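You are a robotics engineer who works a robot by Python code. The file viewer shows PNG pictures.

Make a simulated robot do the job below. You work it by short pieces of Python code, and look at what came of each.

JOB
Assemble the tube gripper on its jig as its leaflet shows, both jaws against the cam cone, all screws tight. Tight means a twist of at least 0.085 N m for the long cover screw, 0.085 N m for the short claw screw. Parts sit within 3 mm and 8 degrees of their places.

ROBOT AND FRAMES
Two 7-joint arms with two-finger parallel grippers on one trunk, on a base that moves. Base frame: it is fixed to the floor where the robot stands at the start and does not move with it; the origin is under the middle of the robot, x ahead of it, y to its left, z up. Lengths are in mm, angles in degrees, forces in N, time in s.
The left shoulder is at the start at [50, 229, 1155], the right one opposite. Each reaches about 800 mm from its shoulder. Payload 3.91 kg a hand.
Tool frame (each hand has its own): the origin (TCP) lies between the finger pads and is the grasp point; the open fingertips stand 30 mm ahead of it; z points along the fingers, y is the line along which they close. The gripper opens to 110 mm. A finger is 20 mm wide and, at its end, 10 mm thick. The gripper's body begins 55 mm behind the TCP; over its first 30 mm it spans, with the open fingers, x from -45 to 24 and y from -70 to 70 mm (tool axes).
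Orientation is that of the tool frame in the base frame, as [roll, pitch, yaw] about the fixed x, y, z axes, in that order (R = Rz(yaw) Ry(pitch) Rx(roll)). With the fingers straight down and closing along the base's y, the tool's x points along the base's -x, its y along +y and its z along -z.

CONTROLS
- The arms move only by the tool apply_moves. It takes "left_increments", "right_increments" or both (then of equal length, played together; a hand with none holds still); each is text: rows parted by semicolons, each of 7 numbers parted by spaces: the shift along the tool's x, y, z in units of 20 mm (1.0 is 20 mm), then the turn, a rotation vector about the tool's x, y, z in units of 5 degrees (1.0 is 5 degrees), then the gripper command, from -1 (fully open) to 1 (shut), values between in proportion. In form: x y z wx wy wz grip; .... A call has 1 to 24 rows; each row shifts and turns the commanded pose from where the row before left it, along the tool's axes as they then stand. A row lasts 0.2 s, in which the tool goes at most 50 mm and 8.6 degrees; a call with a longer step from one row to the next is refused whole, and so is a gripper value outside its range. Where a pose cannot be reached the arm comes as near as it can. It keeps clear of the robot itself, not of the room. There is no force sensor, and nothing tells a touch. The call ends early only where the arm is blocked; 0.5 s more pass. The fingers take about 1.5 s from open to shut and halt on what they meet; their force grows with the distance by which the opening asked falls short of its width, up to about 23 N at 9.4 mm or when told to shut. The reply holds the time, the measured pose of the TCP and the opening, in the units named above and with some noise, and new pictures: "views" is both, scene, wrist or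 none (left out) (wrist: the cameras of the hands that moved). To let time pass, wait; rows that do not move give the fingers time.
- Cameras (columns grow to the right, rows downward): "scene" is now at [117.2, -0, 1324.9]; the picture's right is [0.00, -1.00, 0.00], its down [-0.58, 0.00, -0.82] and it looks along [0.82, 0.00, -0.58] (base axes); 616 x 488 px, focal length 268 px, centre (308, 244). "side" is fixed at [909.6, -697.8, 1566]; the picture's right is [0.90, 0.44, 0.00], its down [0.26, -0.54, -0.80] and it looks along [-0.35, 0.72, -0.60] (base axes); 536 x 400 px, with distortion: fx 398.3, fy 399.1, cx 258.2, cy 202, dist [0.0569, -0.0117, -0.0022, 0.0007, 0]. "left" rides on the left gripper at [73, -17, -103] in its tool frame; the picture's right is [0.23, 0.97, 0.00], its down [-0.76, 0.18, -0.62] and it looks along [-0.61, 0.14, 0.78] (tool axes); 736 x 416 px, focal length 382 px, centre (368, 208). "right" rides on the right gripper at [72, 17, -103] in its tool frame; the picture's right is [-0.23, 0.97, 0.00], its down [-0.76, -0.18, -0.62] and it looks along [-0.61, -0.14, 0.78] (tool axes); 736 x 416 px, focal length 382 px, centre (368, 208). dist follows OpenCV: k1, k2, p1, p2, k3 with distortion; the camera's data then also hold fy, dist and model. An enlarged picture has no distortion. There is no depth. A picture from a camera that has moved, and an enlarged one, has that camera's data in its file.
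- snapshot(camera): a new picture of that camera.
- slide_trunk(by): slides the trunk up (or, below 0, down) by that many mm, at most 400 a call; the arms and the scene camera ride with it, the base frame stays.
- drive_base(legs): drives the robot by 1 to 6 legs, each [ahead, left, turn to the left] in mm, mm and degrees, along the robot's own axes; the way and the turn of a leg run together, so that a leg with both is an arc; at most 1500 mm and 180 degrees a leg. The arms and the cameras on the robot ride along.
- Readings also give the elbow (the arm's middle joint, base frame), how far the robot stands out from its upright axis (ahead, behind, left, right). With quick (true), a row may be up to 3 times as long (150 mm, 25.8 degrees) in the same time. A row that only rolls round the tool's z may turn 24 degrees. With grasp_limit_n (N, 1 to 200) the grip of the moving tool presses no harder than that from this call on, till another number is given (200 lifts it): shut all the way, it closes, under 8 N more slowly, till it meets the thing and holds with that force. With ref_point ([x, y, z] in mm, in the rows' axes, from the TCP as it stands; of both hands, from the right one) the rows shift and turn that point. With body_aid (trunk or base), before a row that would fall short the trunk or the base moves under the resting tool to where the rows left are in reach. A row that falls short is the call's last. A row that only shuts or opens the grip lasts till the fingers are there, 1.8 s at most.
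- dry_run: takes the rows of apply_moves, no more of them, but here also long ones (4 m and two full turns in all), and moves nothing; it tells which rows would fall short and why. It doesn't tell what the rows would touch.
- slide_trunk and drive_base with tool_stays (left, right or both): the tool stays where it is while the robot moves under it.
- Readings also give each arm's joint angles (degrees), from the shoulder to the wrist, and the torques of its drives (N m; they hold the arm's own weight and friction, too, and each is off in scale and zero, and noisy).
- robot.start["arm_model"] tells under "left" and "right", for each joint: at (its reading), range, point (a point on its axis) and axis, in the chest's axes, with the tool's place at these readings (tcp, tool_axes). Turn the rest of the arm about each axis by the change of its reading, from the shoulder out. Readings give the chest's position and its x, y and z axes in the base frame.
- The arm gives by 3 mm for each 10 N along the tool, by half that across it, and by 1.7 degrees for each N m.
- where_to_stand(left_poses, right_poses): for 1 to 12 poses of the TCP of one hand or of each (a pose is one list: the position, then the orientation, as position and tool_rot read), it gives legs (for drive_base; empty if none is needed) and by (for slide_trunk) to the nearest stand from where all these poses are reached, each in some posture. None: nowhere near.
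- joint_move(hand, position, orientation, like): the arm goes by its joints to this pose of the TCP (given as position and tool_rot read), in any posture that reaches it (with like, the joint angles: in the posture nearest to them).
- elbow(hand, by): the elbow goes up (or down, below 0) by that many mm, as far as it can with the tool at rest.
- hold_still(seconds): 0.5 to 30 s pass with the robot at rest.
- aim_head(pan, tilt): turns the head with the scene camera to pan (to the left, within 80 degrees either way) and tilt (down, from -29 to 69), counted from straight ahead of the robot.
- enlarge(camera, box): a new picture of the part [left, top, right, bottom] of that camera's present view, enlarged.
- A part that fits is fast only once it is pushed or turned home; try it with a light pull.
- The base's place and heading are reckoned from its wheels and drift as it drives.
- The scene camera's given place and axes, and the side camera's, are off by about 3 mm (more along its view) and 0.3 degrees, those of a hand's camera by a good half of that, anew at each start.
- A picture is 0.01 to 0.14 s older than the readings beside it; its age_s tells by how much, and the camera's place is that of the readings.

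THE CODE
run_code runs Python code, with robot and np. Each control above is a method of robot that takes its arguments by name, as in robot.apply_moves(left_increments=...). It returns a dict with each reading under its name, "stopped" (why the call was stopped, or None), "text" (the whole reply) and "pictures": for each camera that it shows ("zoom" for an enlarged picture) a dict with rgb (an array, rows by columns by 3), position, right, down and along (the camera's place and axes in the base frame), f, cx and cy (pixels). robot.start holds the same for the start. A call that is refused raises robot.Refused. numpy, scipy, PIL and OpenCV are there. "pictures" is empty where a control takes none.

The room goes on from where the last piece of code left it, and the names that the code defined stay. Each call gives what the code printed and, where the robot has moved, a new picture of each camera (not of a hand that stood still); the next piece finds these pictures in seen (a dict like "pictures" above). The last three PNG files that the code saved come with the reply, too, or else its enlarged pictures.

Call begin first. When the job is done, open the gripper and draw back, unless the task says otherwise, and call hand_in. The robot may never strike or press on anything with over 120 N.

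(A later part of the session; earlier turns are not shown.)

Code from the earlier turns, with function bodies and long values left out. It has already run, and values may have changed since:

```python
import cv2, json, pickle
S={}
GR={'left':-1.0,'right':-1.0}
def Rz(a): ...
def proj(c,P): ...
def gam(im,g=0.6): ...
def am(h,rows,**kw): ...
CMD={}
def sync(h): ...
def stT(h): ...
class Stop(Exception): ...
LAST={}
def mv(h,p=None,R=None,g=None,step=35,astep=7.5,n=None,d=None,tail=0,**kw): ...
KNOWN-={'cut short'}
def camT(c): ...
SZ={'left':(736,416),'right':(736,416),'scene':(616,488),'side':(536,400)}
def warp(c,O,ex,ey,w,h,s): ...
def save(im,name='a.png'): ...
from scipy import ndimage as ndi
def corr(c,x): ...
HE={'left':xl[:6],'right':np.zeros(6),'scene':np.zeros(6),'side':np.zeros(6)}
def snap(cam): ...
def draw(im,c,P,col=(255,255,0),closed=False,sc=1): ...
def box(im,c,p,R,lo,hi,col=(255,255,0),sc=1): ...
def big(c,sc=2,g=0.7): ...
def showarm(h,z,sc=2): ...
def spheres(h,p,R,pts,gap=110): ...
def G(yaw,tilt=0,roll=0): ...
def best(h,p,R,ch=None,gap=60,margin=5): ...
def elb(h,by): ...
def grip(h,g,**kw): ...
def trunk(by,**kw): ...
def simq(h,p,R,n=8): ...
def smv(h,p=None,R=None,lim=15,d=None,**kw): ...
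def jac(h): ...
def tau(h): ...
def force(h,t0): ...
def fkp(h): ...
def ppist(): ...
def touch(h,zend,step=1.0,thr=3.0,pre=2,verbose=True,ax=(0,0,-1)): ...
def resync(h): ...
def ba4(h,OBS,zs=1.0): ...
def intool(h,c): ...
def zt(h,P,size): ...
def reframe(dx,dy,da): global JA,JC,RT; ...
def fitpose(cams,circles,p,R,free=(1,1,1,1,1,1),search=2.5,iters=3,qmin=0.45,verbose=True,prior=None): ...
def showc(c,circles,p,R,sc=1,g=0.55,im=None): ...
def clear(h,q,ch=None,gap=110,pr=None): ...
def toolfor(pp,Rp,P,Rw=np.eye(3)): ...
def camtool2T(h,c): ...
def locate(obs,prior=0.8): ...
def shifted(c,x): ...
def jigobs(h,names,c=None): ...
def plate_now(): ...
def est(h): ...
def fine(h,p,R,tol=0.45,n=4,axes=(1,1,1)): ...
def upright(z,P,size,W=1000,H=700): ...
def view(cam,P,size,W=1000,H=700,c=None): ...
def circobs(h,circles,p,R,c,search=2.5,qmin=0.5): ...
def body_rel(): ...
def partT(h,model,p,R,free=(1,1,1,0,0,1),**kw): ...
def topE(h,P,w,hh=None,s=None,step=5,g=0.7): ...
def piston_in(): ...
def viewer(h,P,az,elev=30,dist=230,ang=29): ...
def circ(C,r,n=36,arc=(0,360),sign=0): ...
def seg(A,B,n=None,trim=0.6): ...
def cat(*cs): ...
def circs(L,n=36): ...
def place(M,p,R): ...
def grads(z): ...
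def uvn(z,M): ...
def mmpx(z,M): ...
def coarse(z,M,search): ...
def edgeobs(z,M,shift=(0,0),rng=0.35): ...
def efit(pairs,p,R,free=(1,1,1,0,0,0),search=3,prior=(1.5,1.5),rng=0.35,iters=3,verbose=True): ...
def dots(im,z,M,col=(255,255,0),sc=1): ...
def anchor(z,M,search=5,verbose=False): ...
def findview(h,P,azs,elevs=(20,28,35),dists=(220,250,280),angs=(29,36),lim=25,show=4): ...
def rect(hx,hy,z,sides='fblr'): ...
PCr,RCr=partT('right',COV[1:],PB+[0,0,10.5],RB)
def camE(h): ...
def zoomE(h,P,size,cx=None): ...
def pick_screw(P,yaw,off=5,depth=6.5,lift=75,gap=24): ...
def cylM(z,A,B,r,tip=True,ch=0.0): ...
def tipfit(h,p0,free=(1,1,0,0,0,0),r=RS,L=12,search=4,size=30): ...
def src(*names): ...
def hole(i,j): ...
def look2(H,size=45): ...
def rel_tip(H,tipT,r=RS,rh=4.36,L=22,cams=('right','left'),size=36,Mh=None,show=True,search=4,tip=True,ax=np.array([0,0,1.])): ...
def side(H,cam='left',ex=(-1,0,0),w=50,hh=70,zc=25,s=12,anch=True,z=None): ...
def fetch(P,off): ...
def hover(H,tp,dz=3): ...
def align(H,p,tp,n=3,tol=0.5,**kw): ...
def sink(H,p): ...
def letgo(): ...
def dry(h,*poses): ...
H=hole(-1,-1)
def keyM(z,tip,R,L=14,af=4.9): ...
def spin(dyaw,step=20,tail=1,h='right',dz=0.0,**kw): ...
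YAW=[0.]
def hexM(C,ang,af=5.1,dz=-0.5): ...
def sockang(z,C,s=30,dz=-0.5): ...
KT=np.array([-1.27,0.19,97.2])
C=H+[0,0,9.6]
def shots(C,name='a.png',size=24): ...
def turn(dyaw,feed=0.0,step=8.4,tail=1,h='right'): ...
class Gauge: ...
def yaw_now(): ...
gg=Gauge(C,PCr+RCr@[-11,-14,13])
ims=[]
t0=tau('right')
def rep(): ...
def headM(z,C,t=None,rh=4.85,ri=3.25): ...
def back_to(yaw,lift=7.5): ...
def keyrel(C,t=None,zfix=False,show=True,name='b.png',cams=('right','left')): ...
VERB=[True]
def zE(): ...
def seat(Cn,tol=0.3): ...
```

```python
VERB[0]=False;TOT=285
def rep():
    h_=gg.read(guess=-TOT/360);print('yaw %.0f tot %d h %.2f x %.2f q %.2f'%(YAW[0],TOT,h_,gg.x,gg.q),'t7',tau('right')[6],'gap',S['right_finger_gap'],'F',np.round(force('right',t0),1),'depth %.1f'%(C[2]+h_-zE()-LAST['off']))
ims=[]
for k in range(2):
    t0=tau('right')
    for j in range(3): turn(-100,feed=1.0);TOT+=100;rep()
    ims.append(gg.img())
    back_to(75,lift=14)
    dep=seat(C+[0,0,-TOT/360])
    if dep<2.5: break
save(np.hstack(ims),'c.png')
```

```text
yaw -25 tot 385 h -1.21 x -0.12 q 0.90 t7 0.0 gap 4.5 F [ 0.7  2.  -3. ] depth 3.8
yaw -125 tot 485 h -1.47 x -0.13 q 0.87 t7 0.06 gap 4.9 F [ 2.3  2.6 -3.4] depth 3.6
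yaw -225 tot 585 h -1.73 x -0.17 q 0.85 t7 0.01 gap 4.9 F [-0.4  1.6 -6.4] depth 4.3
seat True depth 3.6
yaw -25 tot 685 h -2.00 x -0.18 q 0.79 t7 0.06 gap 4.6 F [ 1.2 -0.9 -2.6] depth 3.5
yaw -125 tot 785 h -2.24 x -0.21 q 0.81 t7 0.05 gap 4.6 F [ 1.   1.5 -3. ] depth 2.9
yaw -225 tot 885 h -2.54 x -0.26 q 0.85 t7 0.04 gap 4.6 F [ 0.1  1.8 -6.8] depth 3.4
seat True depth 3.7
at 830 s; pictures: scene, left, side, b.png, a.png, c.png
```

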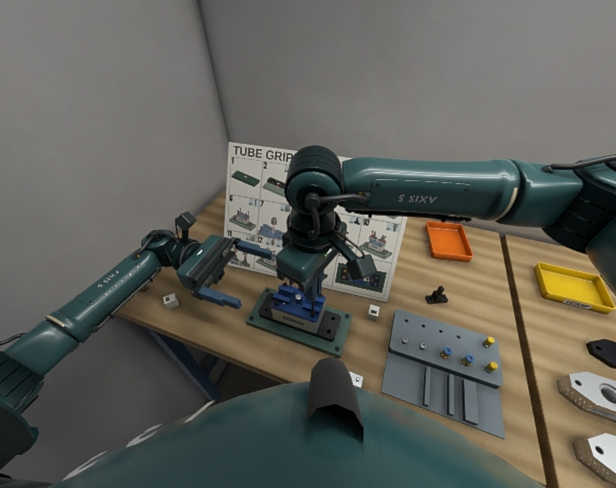

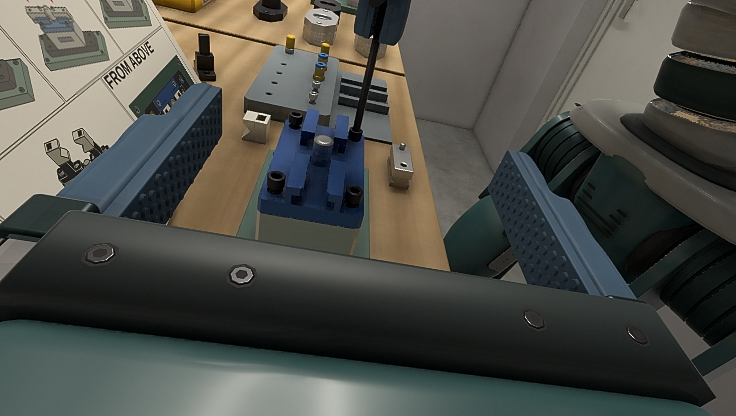

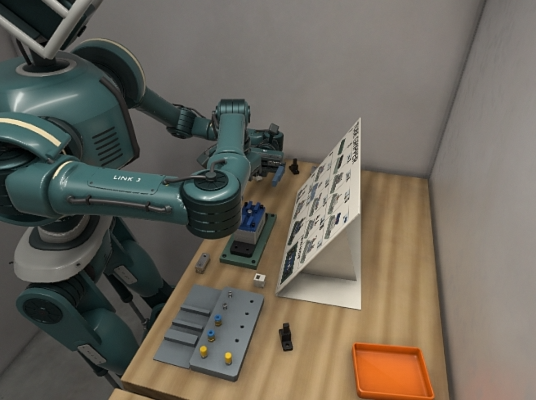

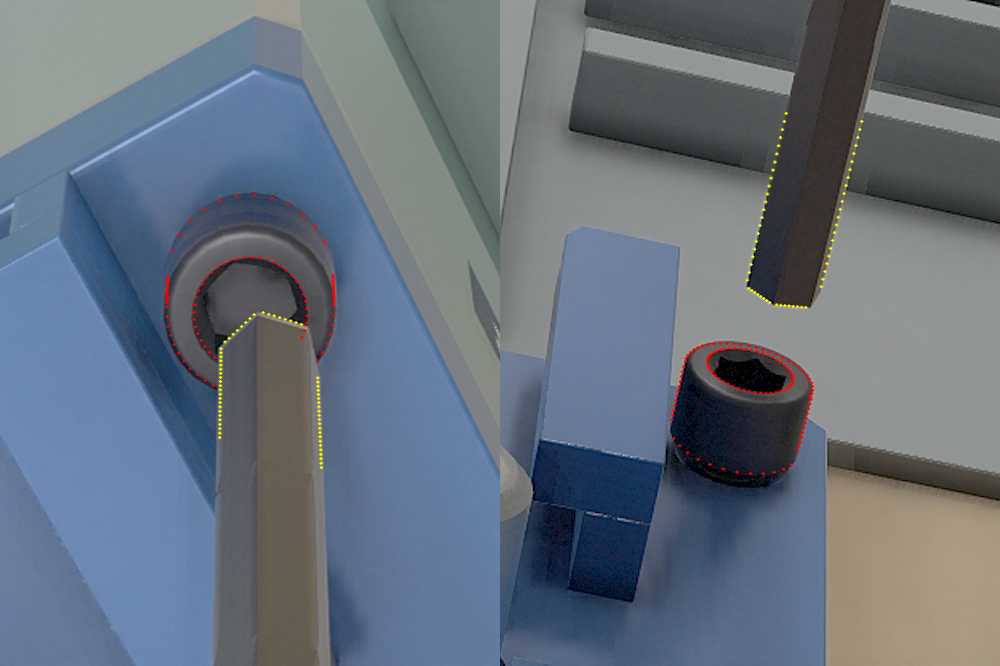

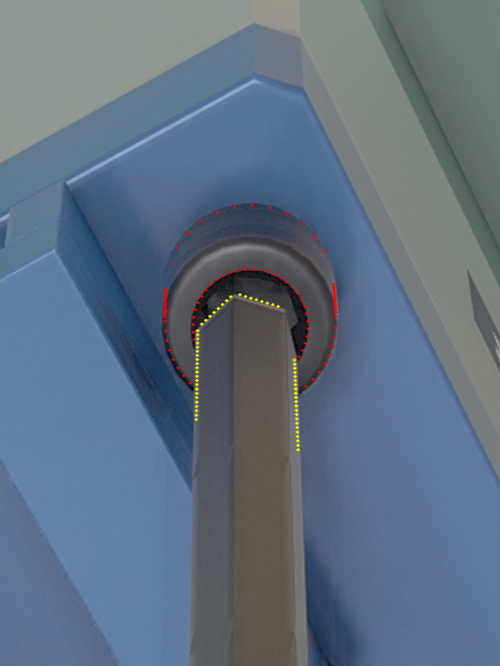

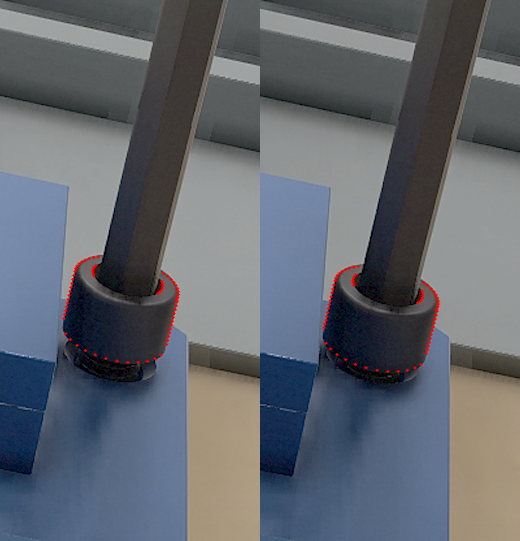

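```python
def ridgeM(z,t,R,z0=58,z1=88,af=4.9):
    r=af/np.sqrt(3);a=np.radians(np.arange(6)*60);V=(np.c_[np.cos(a),np.sin(a),0*a]*r)@R.T;out=[]
    vis=[((V[i]+V[(i+1)%6])/2)@((z['position']-t)*[1,1,0])/np.linalg.norm((z['position']-t)[:2])/(af/2) for i in range(6)]
    for i in range(6):
        if max(vis[i],vis[i-1])>0.05: out.append(seg(V[i]+[0,0,z0-t[2]],V[i]+[0,0,z1-t[2]],n=30))
    return cat(*out)
TW=[0.]
def twist(show=False):
    t=np.array([KT[0],KT[1],73.]);z=zt('right',t,30);R=Rz(TW[0]);M=ridgeM(z,t,R);M=(M[0]@R,M[1]@R)
    p,R2=efit([(z,M)],t,R,free=(0,1,0,1,0,1),search=0.8,prior=[2,2,2,2,2,10],verbose=False,rng=0.3)
    TW[0]=float(np.degrees(np.arctan2(R2[1,0],R2[0,0])));LAST['tw']=(z,place(M,p,R2));return TW[0]
def t7(n=1):
    v=[tau('right')[6]]
    for i in range(n-1): am('right',[[0]*6+[GR['right']]]);v.append(tau('right')[6])
    return float(np.mean(v))
def rep(n=1):
    h_=gg.read(guess=gg.h);tw=twist();print('yaw %.0f tot %d h %.2f q %.2f'%(YAW[0],TOT,h_,gg.q),'t7 %.3f'%t7(n),'gap',S['right_finger_gap'],'twist %.1f q %.2f'%(tw,LAST['q']),'F',np.round(force('right',t0),1),'depth %.1f'%(C[2]+h_-zE()-LAST['off']))
    return tw
t0=tau('right');tw0=rep(3)
for a in (50,50,50,25,25,25,25,25,25):
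    turn(-a,feed=1.0);TOT+=a;tw=rep(2)
    if abs(tw-tw0)>3.5 or S['right_finger_gap']>5.6: break
z,M=LAST['tw'];save(dots(big(z,1.5,0.5),z,M,sc=1.5),'b.png');save(gg.img(200))
```

```text
yaw 75 tot 885 h -2.55 q 0.85 t7 0.010 gap 4.6 twist -2.3 q 0.71 F [ 0.   0.4 -0.9] depth 3.6
yaw 25 tot 935 h -2.71 q 0.76 t7 0.040 gap 4.6 twist -5.0 q 0.59 F [ 2.2  0.6 -2.8] depth 3.9
yaw -25 tot 985 h -2.78 q 0.84 t7 -0.015 gap 4.6 twist -1.0 q 0.84 F [ 2.8 -0.2 -1.9] depth 3.4
yaw -75 tot 1035 h -2.97 q 0.87 t7 0.080 gap 4.6 twist 0.6 q 0.80 F [ 1.3 -0.5 -2.4] depth 3.6
yaw -100 tot 1060 h -3.04 q 0.82 t7 -0.040 gap 4.6 twist 0.8 q 0.80 F [ 1.5  1.3 -5.9] depth 3.5
yaw -125 tot 1085 h -3.08 q 0.85 t7 -0.005 gap 4.6 twist 0.2 q 0.76 F [ 2.9 -0.2 -5.6] depth 4.2
yaw -150 tot 1110 h -3.17 q 0.81 t7 0.025 gap 4.6 twist -1.2 q 0.69 F [ 2.5  1.  -5.4] depth 4.2
yaw -175 tot 1135 h -3.15 q 0.81 t7 0.075 gap 4.6 twist 7.2 q 0.47 F [ 3.  -1.  -5.6] depth 3.7
at 842 s; pictures: scene, right, left, side, b.png, a.png
```

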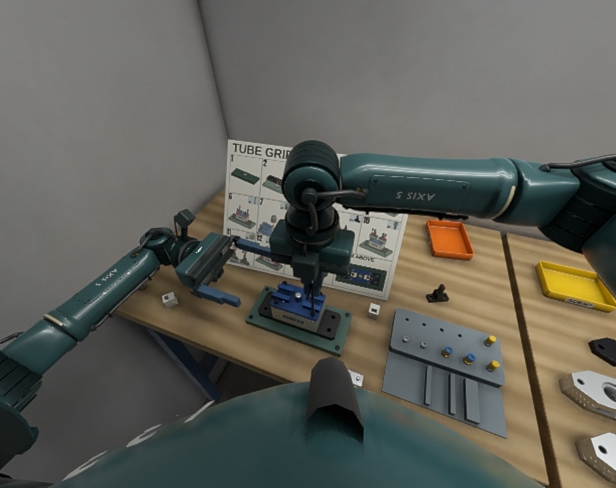

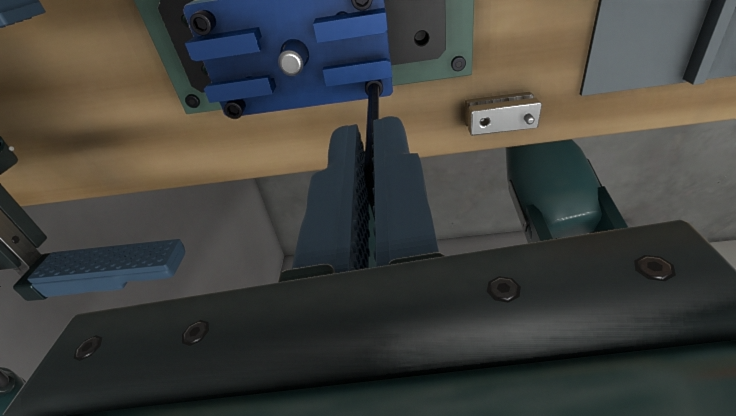

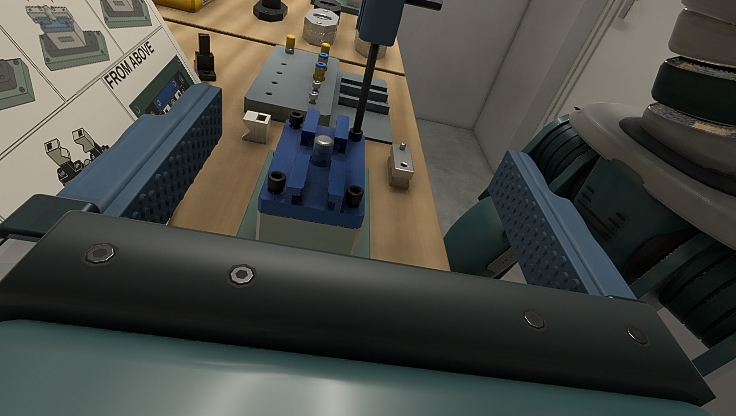

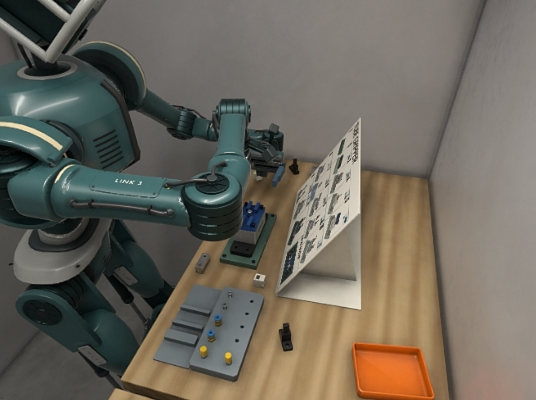

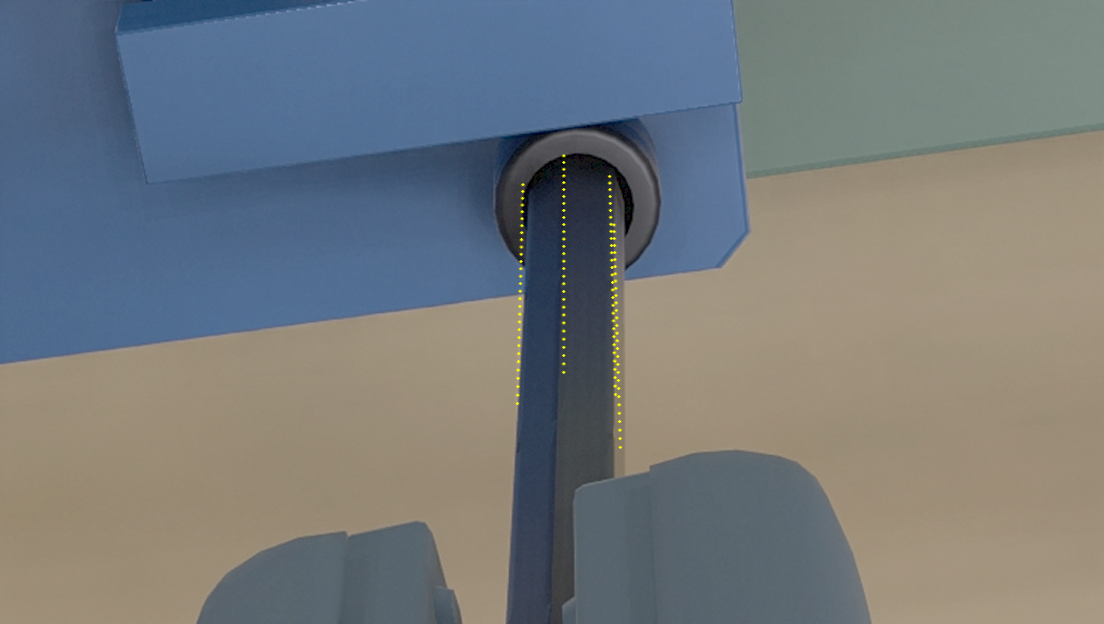

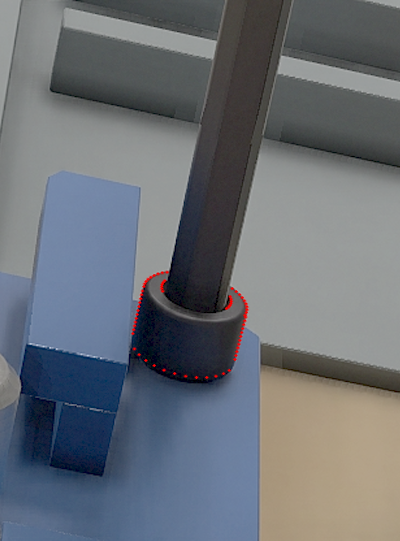

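```python
def twist(show=False,z0=56,z1=86,af=4.9):
    t=np.array([KT[0],KT[1],(z0+z1)/2]);z=zt('right',t,30);s=25
    v=(z['position']-t)*[1,1,0];az=np.degrees(np.arctan2(v[1],v[0]));v/=np.linalg.norm(v);n=np.array([-v[1],v[0],0])
    im=np.log(warp(z,t,n,[0,0,1],14,z1-z0,s).astype(np.float32)+10);gx=ndi.gaussian_filter(im,(3,1.2,0),order=(0,1,0))
    hh,w=im.shape[:2];rows=np.arange(0,hh,6);best_=None;cols=np.arange(w)
    for tl in np.arange(-4,4.01,0.2):
        pr=np.mean([np.abs(np.stack([np.interp(cols+(r-hh/2)*np.tan(np.radians(tl)),cols,gx[r,:,k]) for k in range(3)],1)).sum(1) for r in rows],0)
        sc=(pr**2).sum()
        if best_ is None or sc>best_[0]: best_=(sc,tl,pr)
    _,tl,pr=best_;pr=np.sqrt(pr);xs=(cols+0.5)/s-7;out=[]
    D=np.linalg.norm((z['position']-t)[:2])
    for th in np.arange(-30,30,0.25):
        a=np.radians(np.arange(6)*60+th-az);r=af/np.sqrt(3);u=r*np.sin(a)*D/(D-r*np.cos(a));k=(np.cos(a)>0.2)|(u==u.max())|(u==u.min());u=u[k]
        y=np.arange(-2.5,2.5,0.02);sc=np.interp(y[:,None]+u,xs,pr);wt=np.where((u==u.max())|(u==u.min()),1.0,1.0/max(1,len(u)-2)*1.5);sc=sc@wt
        out.append((sc.max(),th,y[sc.argmax()]))
    sc,th,y=max(out);LAST['tw']=(im,pr,tl,y);LAST['q']=sc;LAST['tilt']=tl;LAST['y']=y
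    if show:
        I=np.ascontiguousarray(gam(warp(z,t,n,[0,0,1],14,z1-z0,s),0.5));a=np.radians(np.arange(6)*60+th-az);u=r*np.sin(a)*D/(D-r*np.cos(a))
        for uu,cc in zip(u,np.cos(a)):
            if cc>-0.35:
                for rr in range(0,hh,40): cv2.circle(I,(int((uu+y+7)*s+(rr-hh/2)*np.tan(np.radians(tl))),rr),1,(255,255,0),-1)
        LAST['twim']=I
    return th
for i in range(3): print(twist(True),LAST['tilt'],LAST['y'],LAST['q'])
print('t7',t7(12));stT('right')
save(LAST['twim'],'b.png');save(side(H,hh=24,w=30,zc=4,s=30,z=gg.pic()))
```

```text
-1.75 1.2000000000000046 1.2400000000000033 2.170004824219899
-1.75 1.2000000000000046 1.2400000000000033 2.162820608604717
-1.75 1.2000000000000046 1.2400000000000033 2.16584885491287
t7 0.03166666666666667
right p [ -18.35  -36.14 1030.1 ] err [4.26 0.26 4.47] rerr [-0.56 -0.45  0.25] gap 4.6 j [ 88  12 -87 104 -92  93 102] elb [  45. -327. 1208.] t 845.1
at 845 s; pictures: scene, side, b.png, a.png
```

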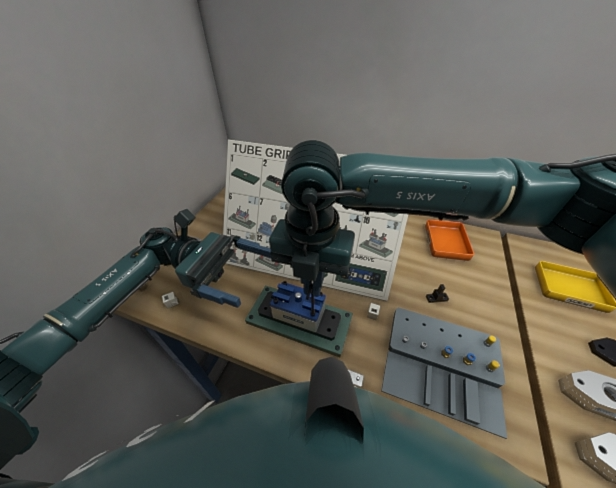

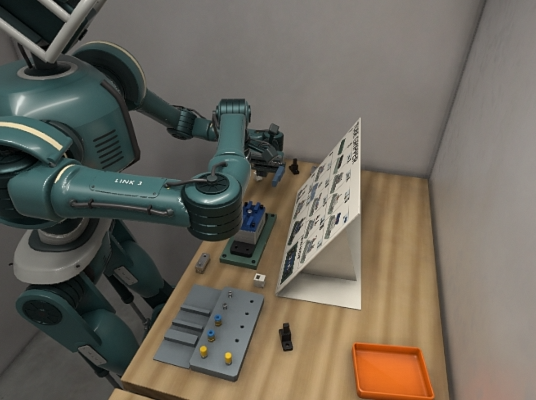

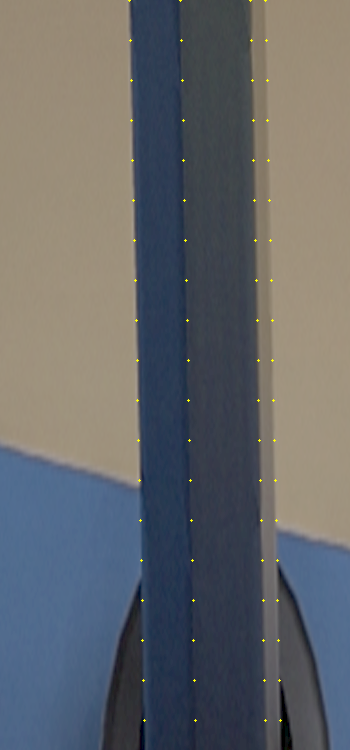

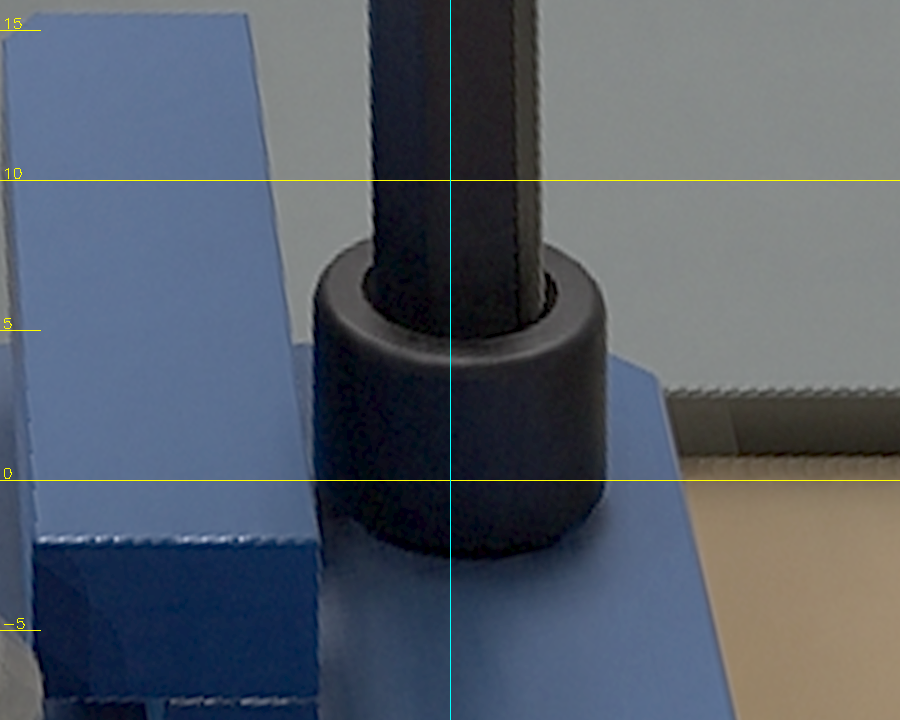

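```python
def headtool(depth=3.6):
    C_=np.array([KT[0],KT[1],KT[2]-depth]);z=zt('right',C_,30)
    F=np.diag([1.,-1,-1]);zz=dict(z)
    for k in ('position','right','down','along'): zz[k]=F@np.array(z[k])
    Cf=F@C_;M=headM(zz,Cf,Cf);p,_=efit([(zz,(M[0]-Cf,M[1]))],Cf,np.eye(3),free=(1,1,0,0,0,0),search=3,prior=(4,1),verbose=False)
    return F@p-C_
def recentre(tol=0.8):
    e=headtool();q=LAST['q']
    if np.linalg.norm(e)>tol and q>0.35: mv('right',d=CMD['right'][1]@e*0.8,tail=1)
    return e
def rep(n=1):
    h_=gg.read(guess=gg.h);tw=twist();print('yaw %.0f tot %d h %.2f q %.2f'%(YAW[0],TOT,h_,gg.q),'t7 %.3f'%t7(n),'gap',S['right_finger_gap'],'twist %.1f tilt %.1f'%(tw,LAST['tilt']),'F',np.round(force('right',t0),1),'off',np.round(headtool()[:2],1))
    return tw
print(recentre());tw0=rep(3)
for a in (15,15,15,15):
    turn(-a,feed=1.0);TOT+=a;tw=rep(4)
    if abs(tw-tw0)>4 or S['right_finger_gap']>5.6: break
save(gg.img(200))
```

```text
[-2.69  1.26  0.  ]
yaw -175 tot 1135 h -3.17 q 0.82 t7 0.017 gap 4.6 twist 14.2 tilt 0.6 F [ 3.5  1.2 -2.8] off [-0.4  0.6]
yaw -190 tot 1150 h -3.22 q 0.82 t7 -0.010 gap 4.6 twist 14.2 tilt 0.4 F [ 2.2  1.4 -5.8] off [-0.2  0.5]
yaw -205 tot 1165 h -3.27 q 0.84 t7 0.040 gap 4.6 twist 14.2 tilt 0.4 F [ 1.9  1.2 -2.7] off [-0.2  0.4]
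yaw -220 tot 1180 h -3.34 q 0.81 t7 0.018 gap 4.6 twist 10.0 tilt 0.0 F [ 2.3  2.  -6. ] off [0.1 0. ]
at 851 s; pictures: scene, right, left, side, a.png
```

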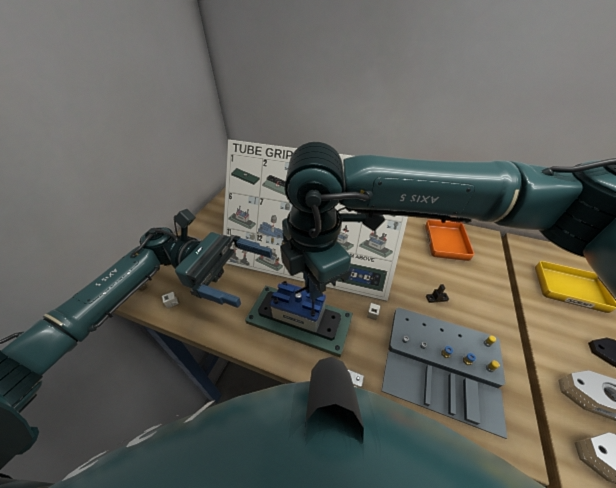

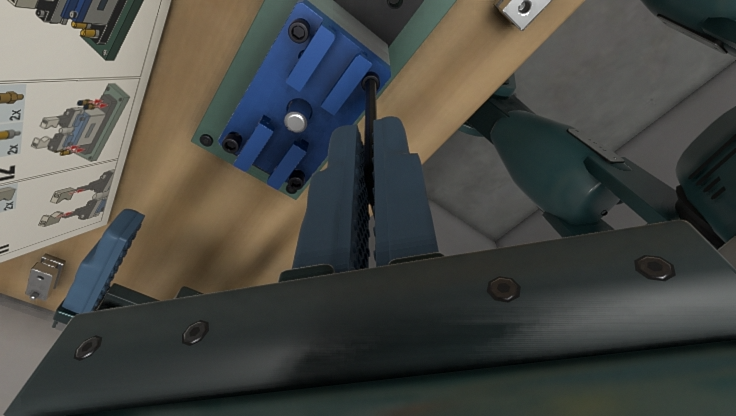

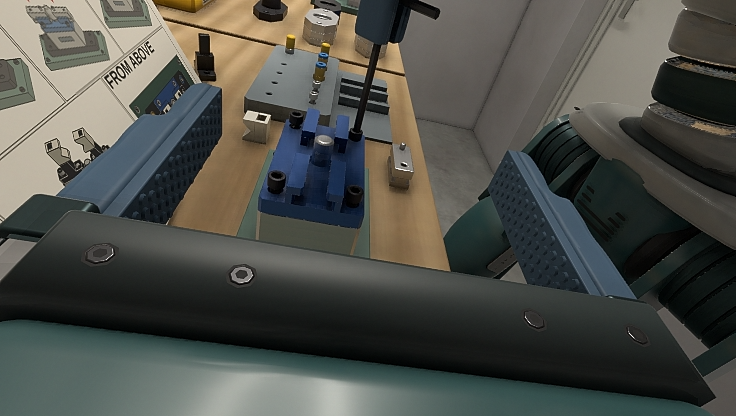

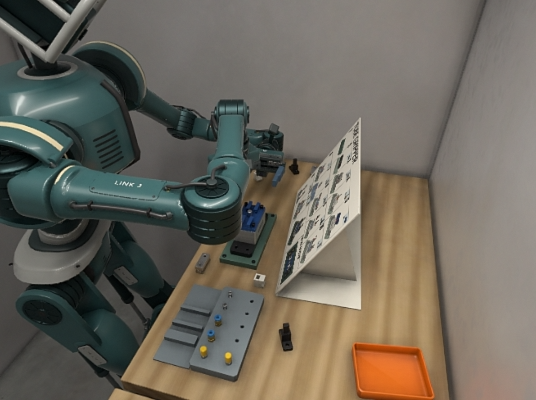

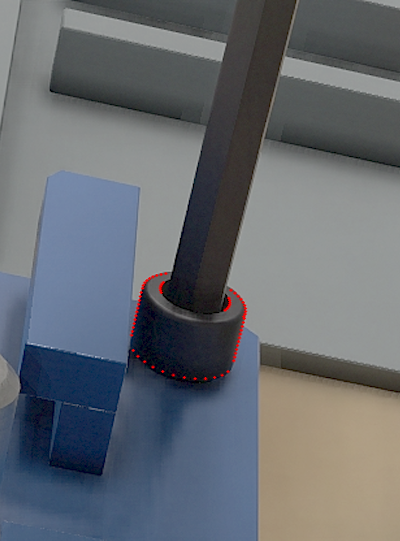

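```python
def twist(show=False,z0=60,z1=88,af=4.9):
    t=np.array([KT[0],KT[1],(z0+z1)/2]);z=zt('right',t,30);s=25
    v=(z['position']-t)*[1,1,0];az=np.degrees(np.arctan2(v[1],v[0]));v/=np.linalg.norm(v);n=np.array([-v[1],v[0],0])
    W_=warp(z,t,n,[0,0,1],14,z1-z0,s);im=np.log(W_.astype(np.float32)+10);gx=ndi.gaussian_filter(im,(3,1.2,0),order=(0,1,0))
    hh,w=im.shape[:2];rows=np.arange(0,hh,6);best_=None;cols=np.arange(w)
    for tl in np.arange(-4,4.01,0.2):
        pr=np.mean([np.abs(np.stack([np.interp(cols+(r-hh/2)*np.tan(np.radians(tl)),cols,gx[r,:,k]) for k in range(3)],1)).sum(1) for r in rows],0)
        sc=(pr**2).sum()
        if best_ is None or sc>best_[0]: best_=(sc,tl,pr)
    _,tl,pr=best_;pr=np.log(pr+0.004);xs=(cols+0.5)/s-7;out=[];r=af/np.sqrt(3)
    D=np.linalg.norm((z['position']-t)[:2])
    for th in np.arange(-28,6,0.25):
        a=np.radians(np.arange(-1,3)*60+th-az);u=r*np.sin(a)*D/(D-r*np.cos(a))
        y=np.arange(-2.5,2.5,0.02);sc=np.interp(y[:,None]+u,xs,pr)@[1,1,1,0.5]
        out.append((sc.max(),th,y[sc.argmax()]))
    sc,th,y=max(out);LAST['q']=sc;LAST['tilt']=tl;LAST['y']=y
    I=np.ascontiguousarray(gam(W_,0.5));a=np.radians(np.arange(-1,3)*60+th-az);u=r*np.sin(a)*D/(D-r*np.cos(a))
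    for uu in u:
        for rr in range(0,hh,40): cv2.circle(I,(int((uu+y+7)*s+(rr-hh/2)*np.tan(np.radians(tl))),rr),1,(255,255,0),-1)
    LAST['twim']=I[:,70:280]
    return th
print(twist())
back_to(80,lift=14)
zk=zt('right',KT,30);M=keyM(zk,KT,np.eye(3));p,Rk=efit([(zk,(M[0]-KT,M[1]))],KT,np.eye(3),free=(1,1,0,0,0,0),search=2,prior=(4,4))
dep=seat(C+[0,0,-TOT/360]);ims=[]
if dep>2.5:
    t0=tau('right');tw0=rep(4)
    for k in range(10):
        turn(-12,feed=1.0);TOT+=12;tw=rep(4);ims.append(LAST['twim'])
        if tw-tw0<-5 or S['right_finger_gap']>5.5: break
        recentre()
    save(np.hstack(ims[-6:]),'c.png')
```

```text
-2.75
efit [-1.04  0.27 97.2 ] [0. 0. 0.] q 0.85
seat True depth 3.5
yaw 80 tot 1180 h -3.33 q 0.84 t7 0.010 gap 4.6 twist -2.0 tilt 0.0 F [ 0.1  1.2 -1.9] off [0.1 0. ]
yaw 68 tot 1192 h -3.34 q 0.81 t7 0.037 gap 4.6 twist -2.2 tilt 0.0 F [ 0.1  1.1 -0. ] off [0.1 0.1]
yaw 56 tot 1204 h -3.39 q 0.81 t7 0.048 gap 4.6 twist -5.0 tilt 0.0 F [ 0.6  1.5 -2.2] off [0.1 0.1]
yaw 44 tot 1216 h -3.41 q 0.82 t7 0.015 gap 4.6 twist -4.5 tilt 0.0 F [ 0.4  1.7 -2.2] off [0.1 0.1]
yaw 32 tot 1228 h -3.46 q 0.81 t7 -0.000 gap 4.6 twist -4.8 tilt 0.0 F [ 1.2  2.  -2.4] off [0.1 0. ]
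yaw 20 tot 1240 h -3.55 q 0.74 t7 0.048 gap 4.6 twist -4.8 tilt 0.0 F [ 0.3  1.7 -2. ] off [0.1 0. ]
yaw 8 tot 1252 h -3.54 q 0.81 t7 0.020 gap 4.6 twist -3.8 tilt 0.0 F [ 1.6  2.8 -2.2] off [0.1 0.1]
yaw -4 tot 1264 h -3.66 q 0.75 t7 0.048 gap 4.6 twist -5.5 tilt 0.0 F [ 1.2  2.  -1.7] off [0.1 0.1]
yaw -16 tot 1276 h -3.68 q 0.78 t7 0.033 gap 4.6 twist -1.5 tilt 0.2 F [ 0.4  2.3 -2.2] off [0.1 0.1]
yaw -28 tot 1288 h -3.71 q 0.75 t7 0.022 gap 4.6 twist -2.0 tilt 0.2 F [ 0.6  2.  -3.8] off [0.1 0.1]
yaw -40 tot 1300 h -3.75 q 0.75 t7 0.030 gap 4.6 twist -1.2 tilt 0.2 F [ 1.   1.5 -2.1] off [0.1 0.1]
at 879 s; pictures: scene, right, left, side, b.png, a.png, c.png
```

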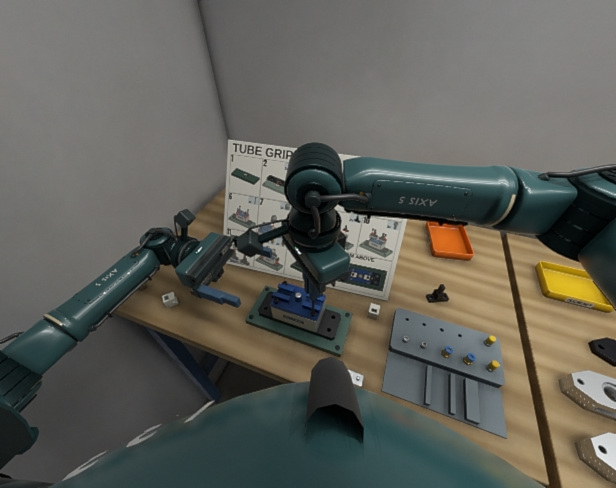

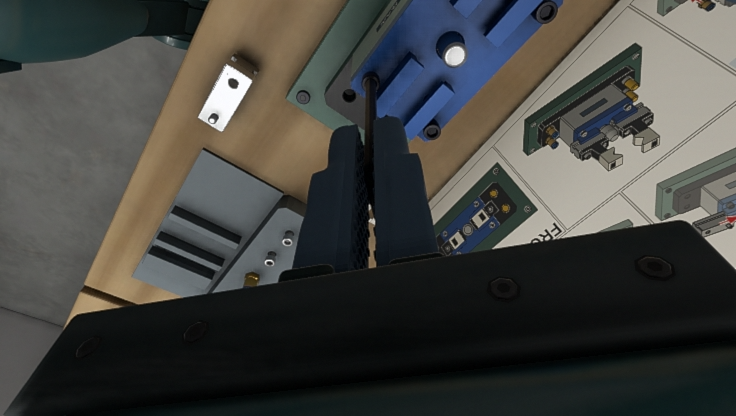

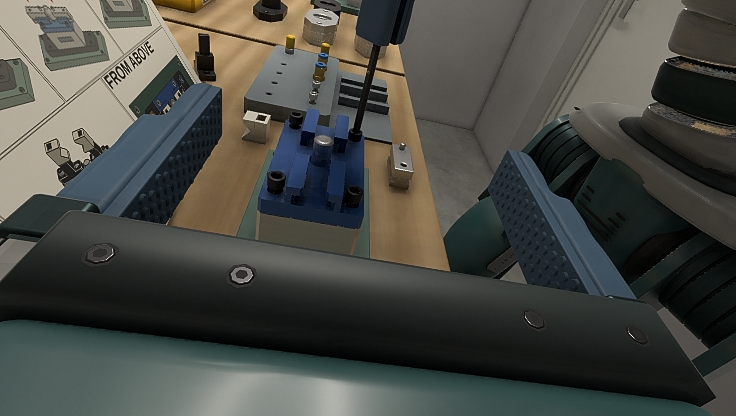

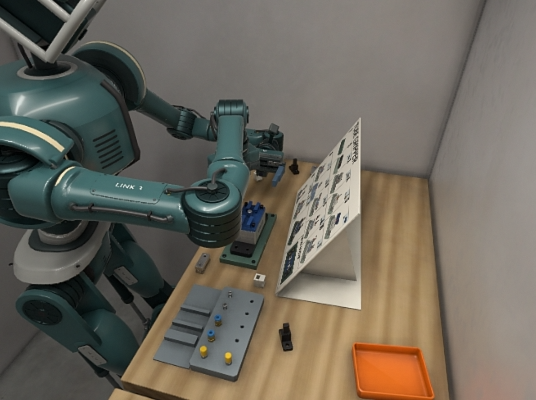

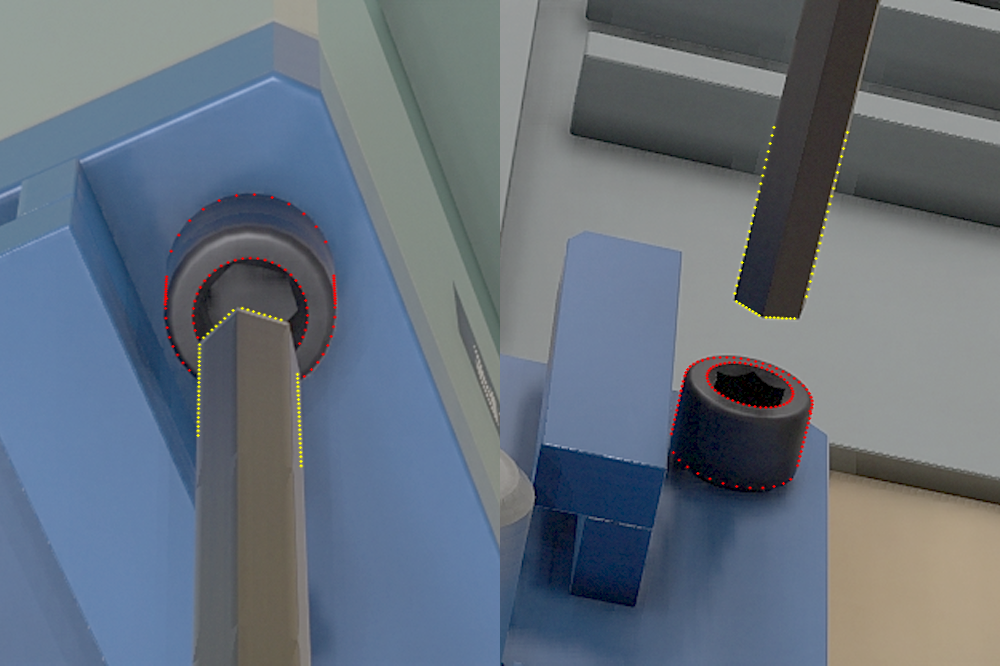

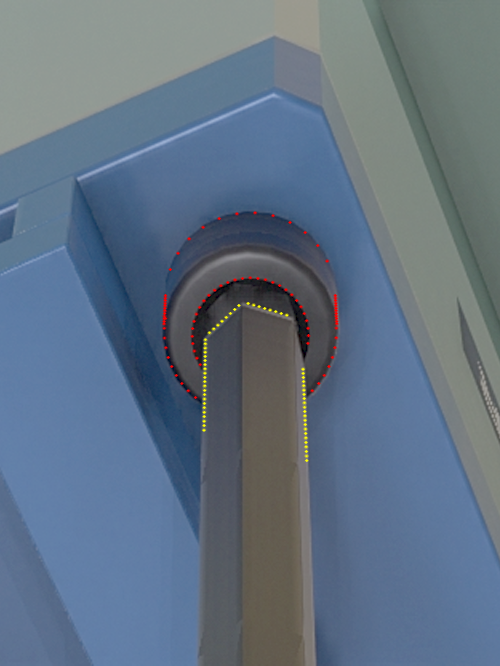

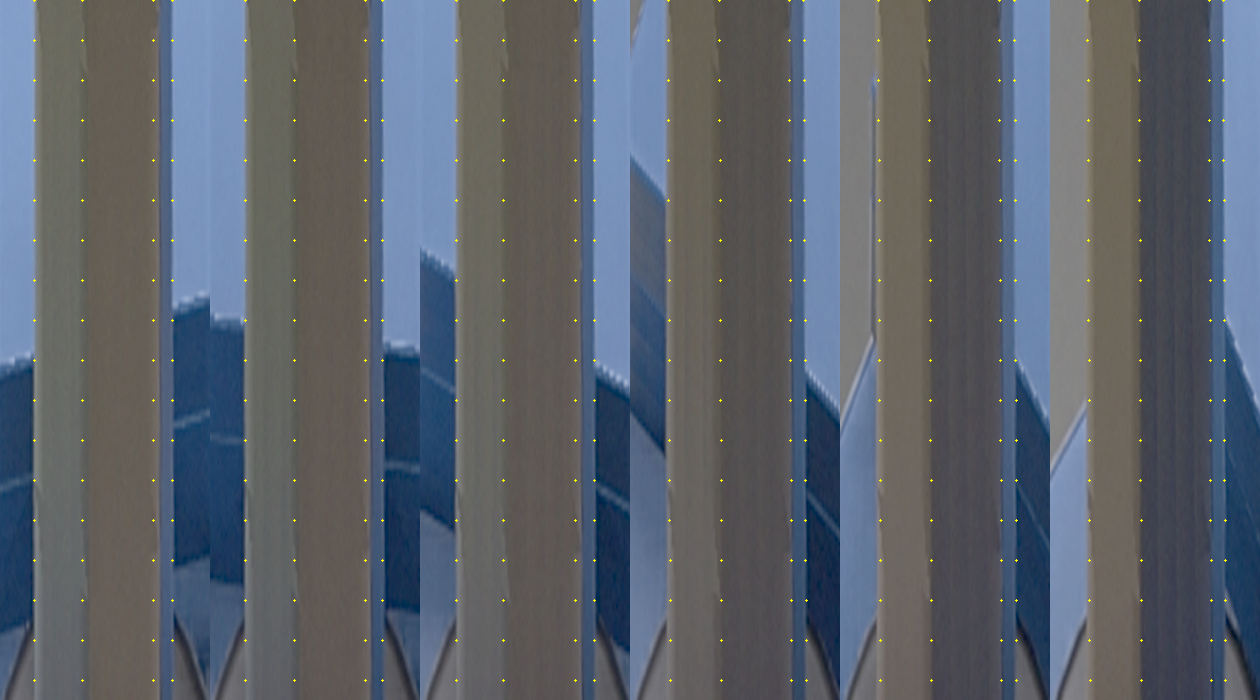

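```python
ims=[]
for k in range(15):
    turn(-12,feed=1.0);TOT+=12;tw=rep(3);ims.append(LAST['twim'])
    if tw<-8.5 or S['right_finger_gap']>5.5: break
    recentre()
save(np.hstack(ims[-6:]),'c.png');save(side(H,hh=24,w=30,zc=4,s=30,z=gg.pic()))
```

```text
yaw -52 tot 1312 h -3.80 q 0.76 t7 0.027 gap 4.6 twist -1.0 tilt 0.0 F [ 0.6  1.8 -1.6] off [ 0. -0.]
yaw -64 tot 1324 h -3.77 q 0.79 t7 0.017 gap 4.6 twist -1.2 tilt 0.0 F [ 0.7  1.1 -2. ] off [ 0. -0.]
yaw -76 tot 1336 h -3.79 q 0.79 t7 0.033 gap 4.6 twist -1.0 tilt 0.0 F [ 1.1 -0.1 -2.2] off [ 0.  -0.1]
yaw -88 tot 1348 h -3.89 q 0.75 t7 0.020 gap 4.6 twist -0.5 tilt 0.0 F [ 0.5  0.7 -1.9] off [ 0.  -0.1]
yaw -100 tot 1360 h -3.90 q 0.81 t7 0.023 gap 4.6 twist -0.5 tilt 0.0 F [ 0.1  2.  -1.8] off [ 0.1 -0.1]
yaw -112 tot 1372 h -3.92 q 0.84 t7 0.047 gap 4.6 twist -0.5 tilt 0.0 F [ 0.7  1.8 -1.9] off [ 0.1 -0.1]
yaw -124 tot 1384 h -3.96 q 0.79 t7 0.003 gap 4.6 twist 0.0 tilt 0.0 F [ 0.5  1.7 -2. ] off [ 0.  -0.1]
yaw -136 tot 1396 h -4.01 q 0.85 t7 0.043 gap 4.6 twist -1.0 tilt 0.0 F [ 1.1  1.9 -2.4] off [0.  0.2]
yaw -148 tot 1408 h -4.04 q 0.94 t7 0.040 gap 4.6 twist -0.5 tilt 0.2 F [ 1.   2.  -2.1] off [0.  0.2]
yaw -160 tot 1420 h -4.02 q 0.94 t7 0.033 gap 4.6 twist -1.0 tilt 0.2 F [ 0.8  1.5 -2.4] off [0.  0.2]
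yaw -172 tot 1432 h -4.02 q 0.91 t7 0.067 gap 4.6 twist -1.0 tilt 0.2 F [ 0.7  1.3 -1.8] off [0.  0.2]
yaw -184 tot 1444 h -4.02 q 0.94 t7 0.090 gap 4.6 twist -1.2 tilt 0.2 F [ 0.6  1.4 -2.5] off [0.  0.2]
yaw -196 tot 1456 h -4.04 q 0.91 t7 0.113 gap 4.6 twist -1.8 tilt 0.2 F [ 0.4  1.5 -3.8] off [-0.   0.2]
yaw -208 tot 1468 h -4.05 q 0.91 t7 0.133 gap 4.6 twist -3.5 tilt 0.4 F [ 1.   1.4 -3.7] off [0.1 0.4]
yaw -220 tot 1480 h -4.07 q 0.91 t7 0.173 gap 4.6 twist -5.0 tilt 0.4 F [ 1.5  1.7 -2.9] off [0.1 0.4]
at 899 s; pictures: scene, right, left, side, c.png, a.png
```

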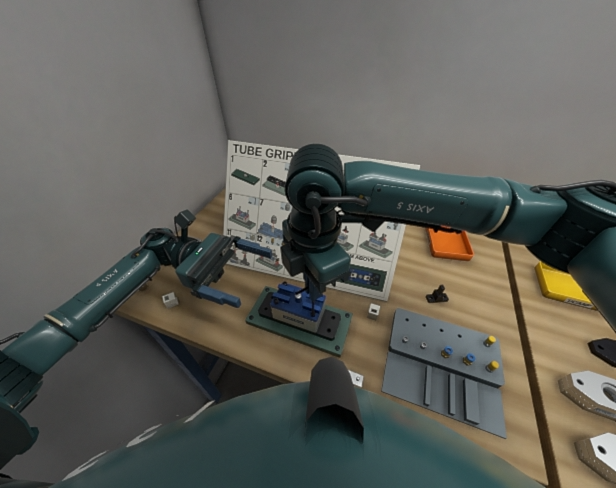

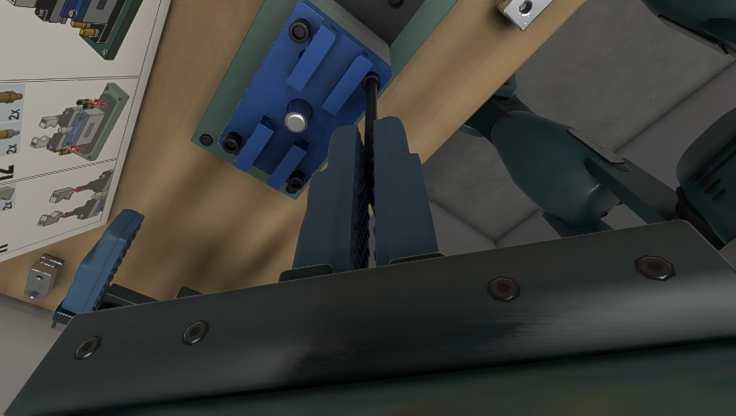

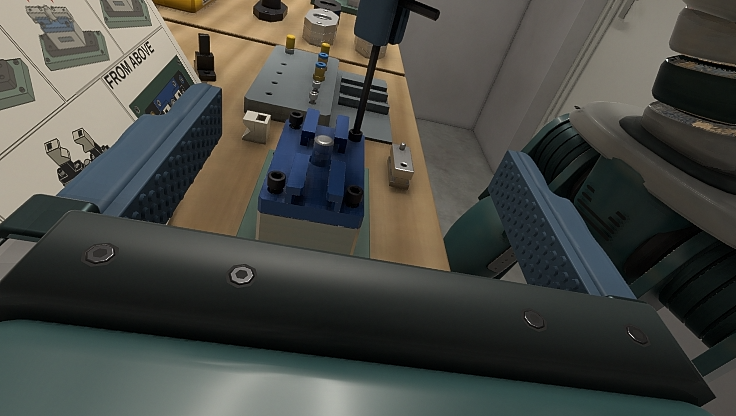

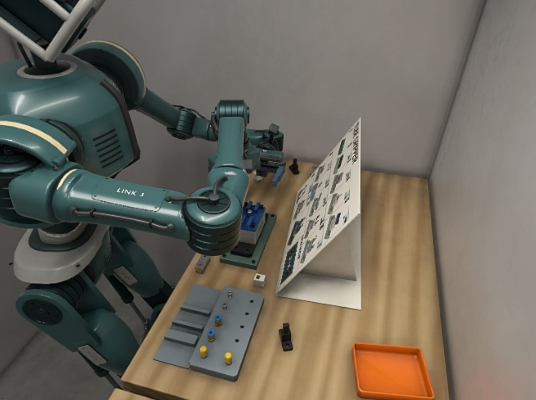

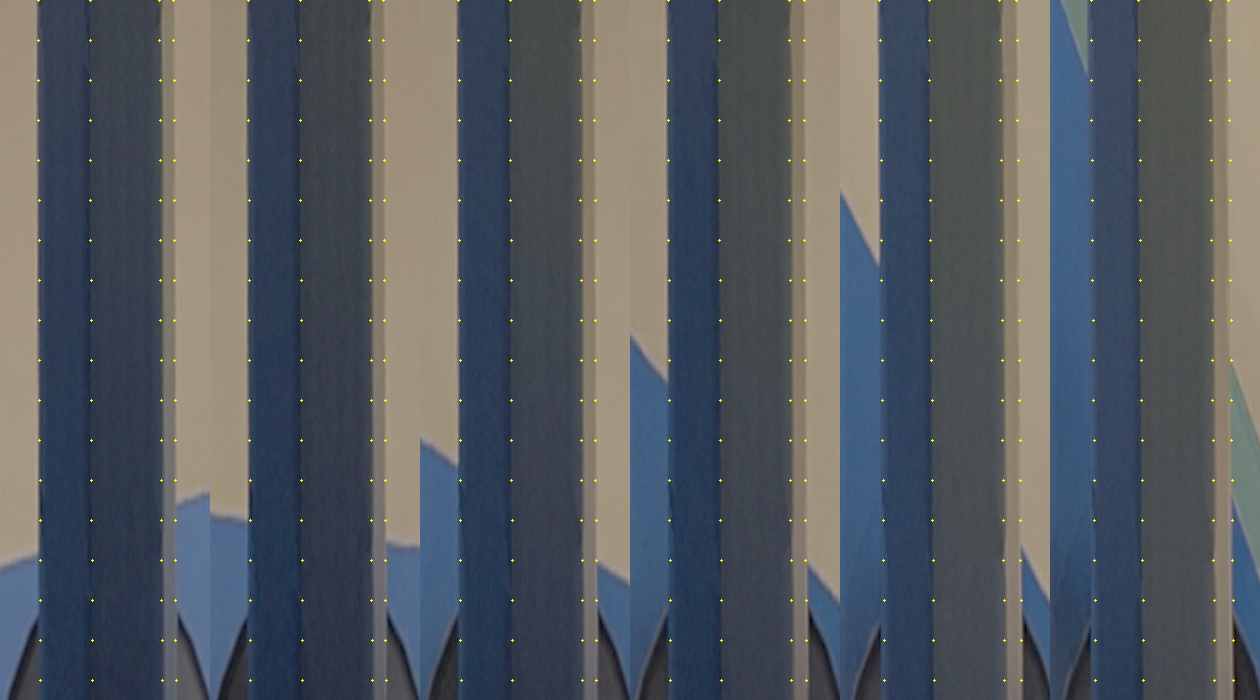

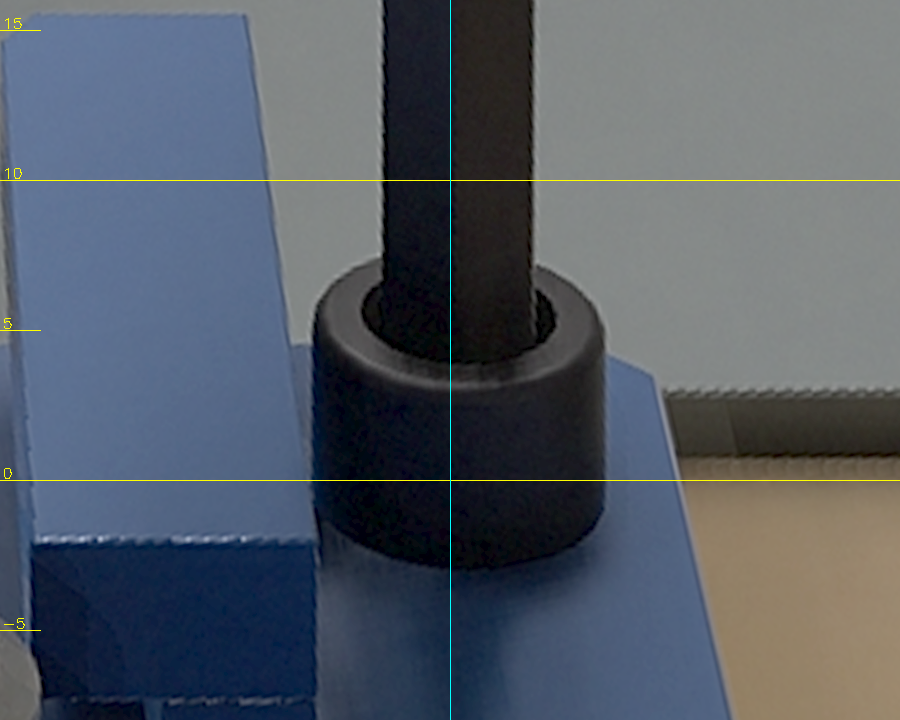

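```python
T1=t7(12);print('t7',T1)
if T1<0.165:
    turn(-6,feed=1.0);TOT+=6;print(t7(12))
turn(3.5);print('eased',t7(8),twist())
mv('right',d=[0,0,14],step=3,tail=1);print('free',t7(10),S['right_finger_gap'],twist())
zk=zt('right',KT,30);M=keyM(zk,KT,np.eye(3));p,Rk=efit([(zk,(M[0]-KT,M[1]))],KT,np.eye(3),free=(1,1,0,0,0,0),search=2,prior=(4,4))
Cn=C+[0,0,-4.05];z=zoomE('right',Cn,30);z=anchor(z,headM(z,Cn),search=4);a,q=sockang(z,Cn);print(a,q,z['q'],YAW,YAW[0]%60)
SOCK={(-1,-1):a}
im=big(z,2,0.5);dots(im,z,hexM(Cn,a),sc=2);save(im[:,400:1100])
```

```text
t7 0.07250000000000001
0.12416666666666669
eased 0.022500000000000003 -3.25
free 0.015 4.6 -2.0
efit [-0.72  0.49 97.2 ] [0. 0. 0.] q 0.90
24.0 1.1709142262366294 0.7543859649122807 [-222.5] 17.5
at 913 s; pictures: scene, right, left, side, a.png
```

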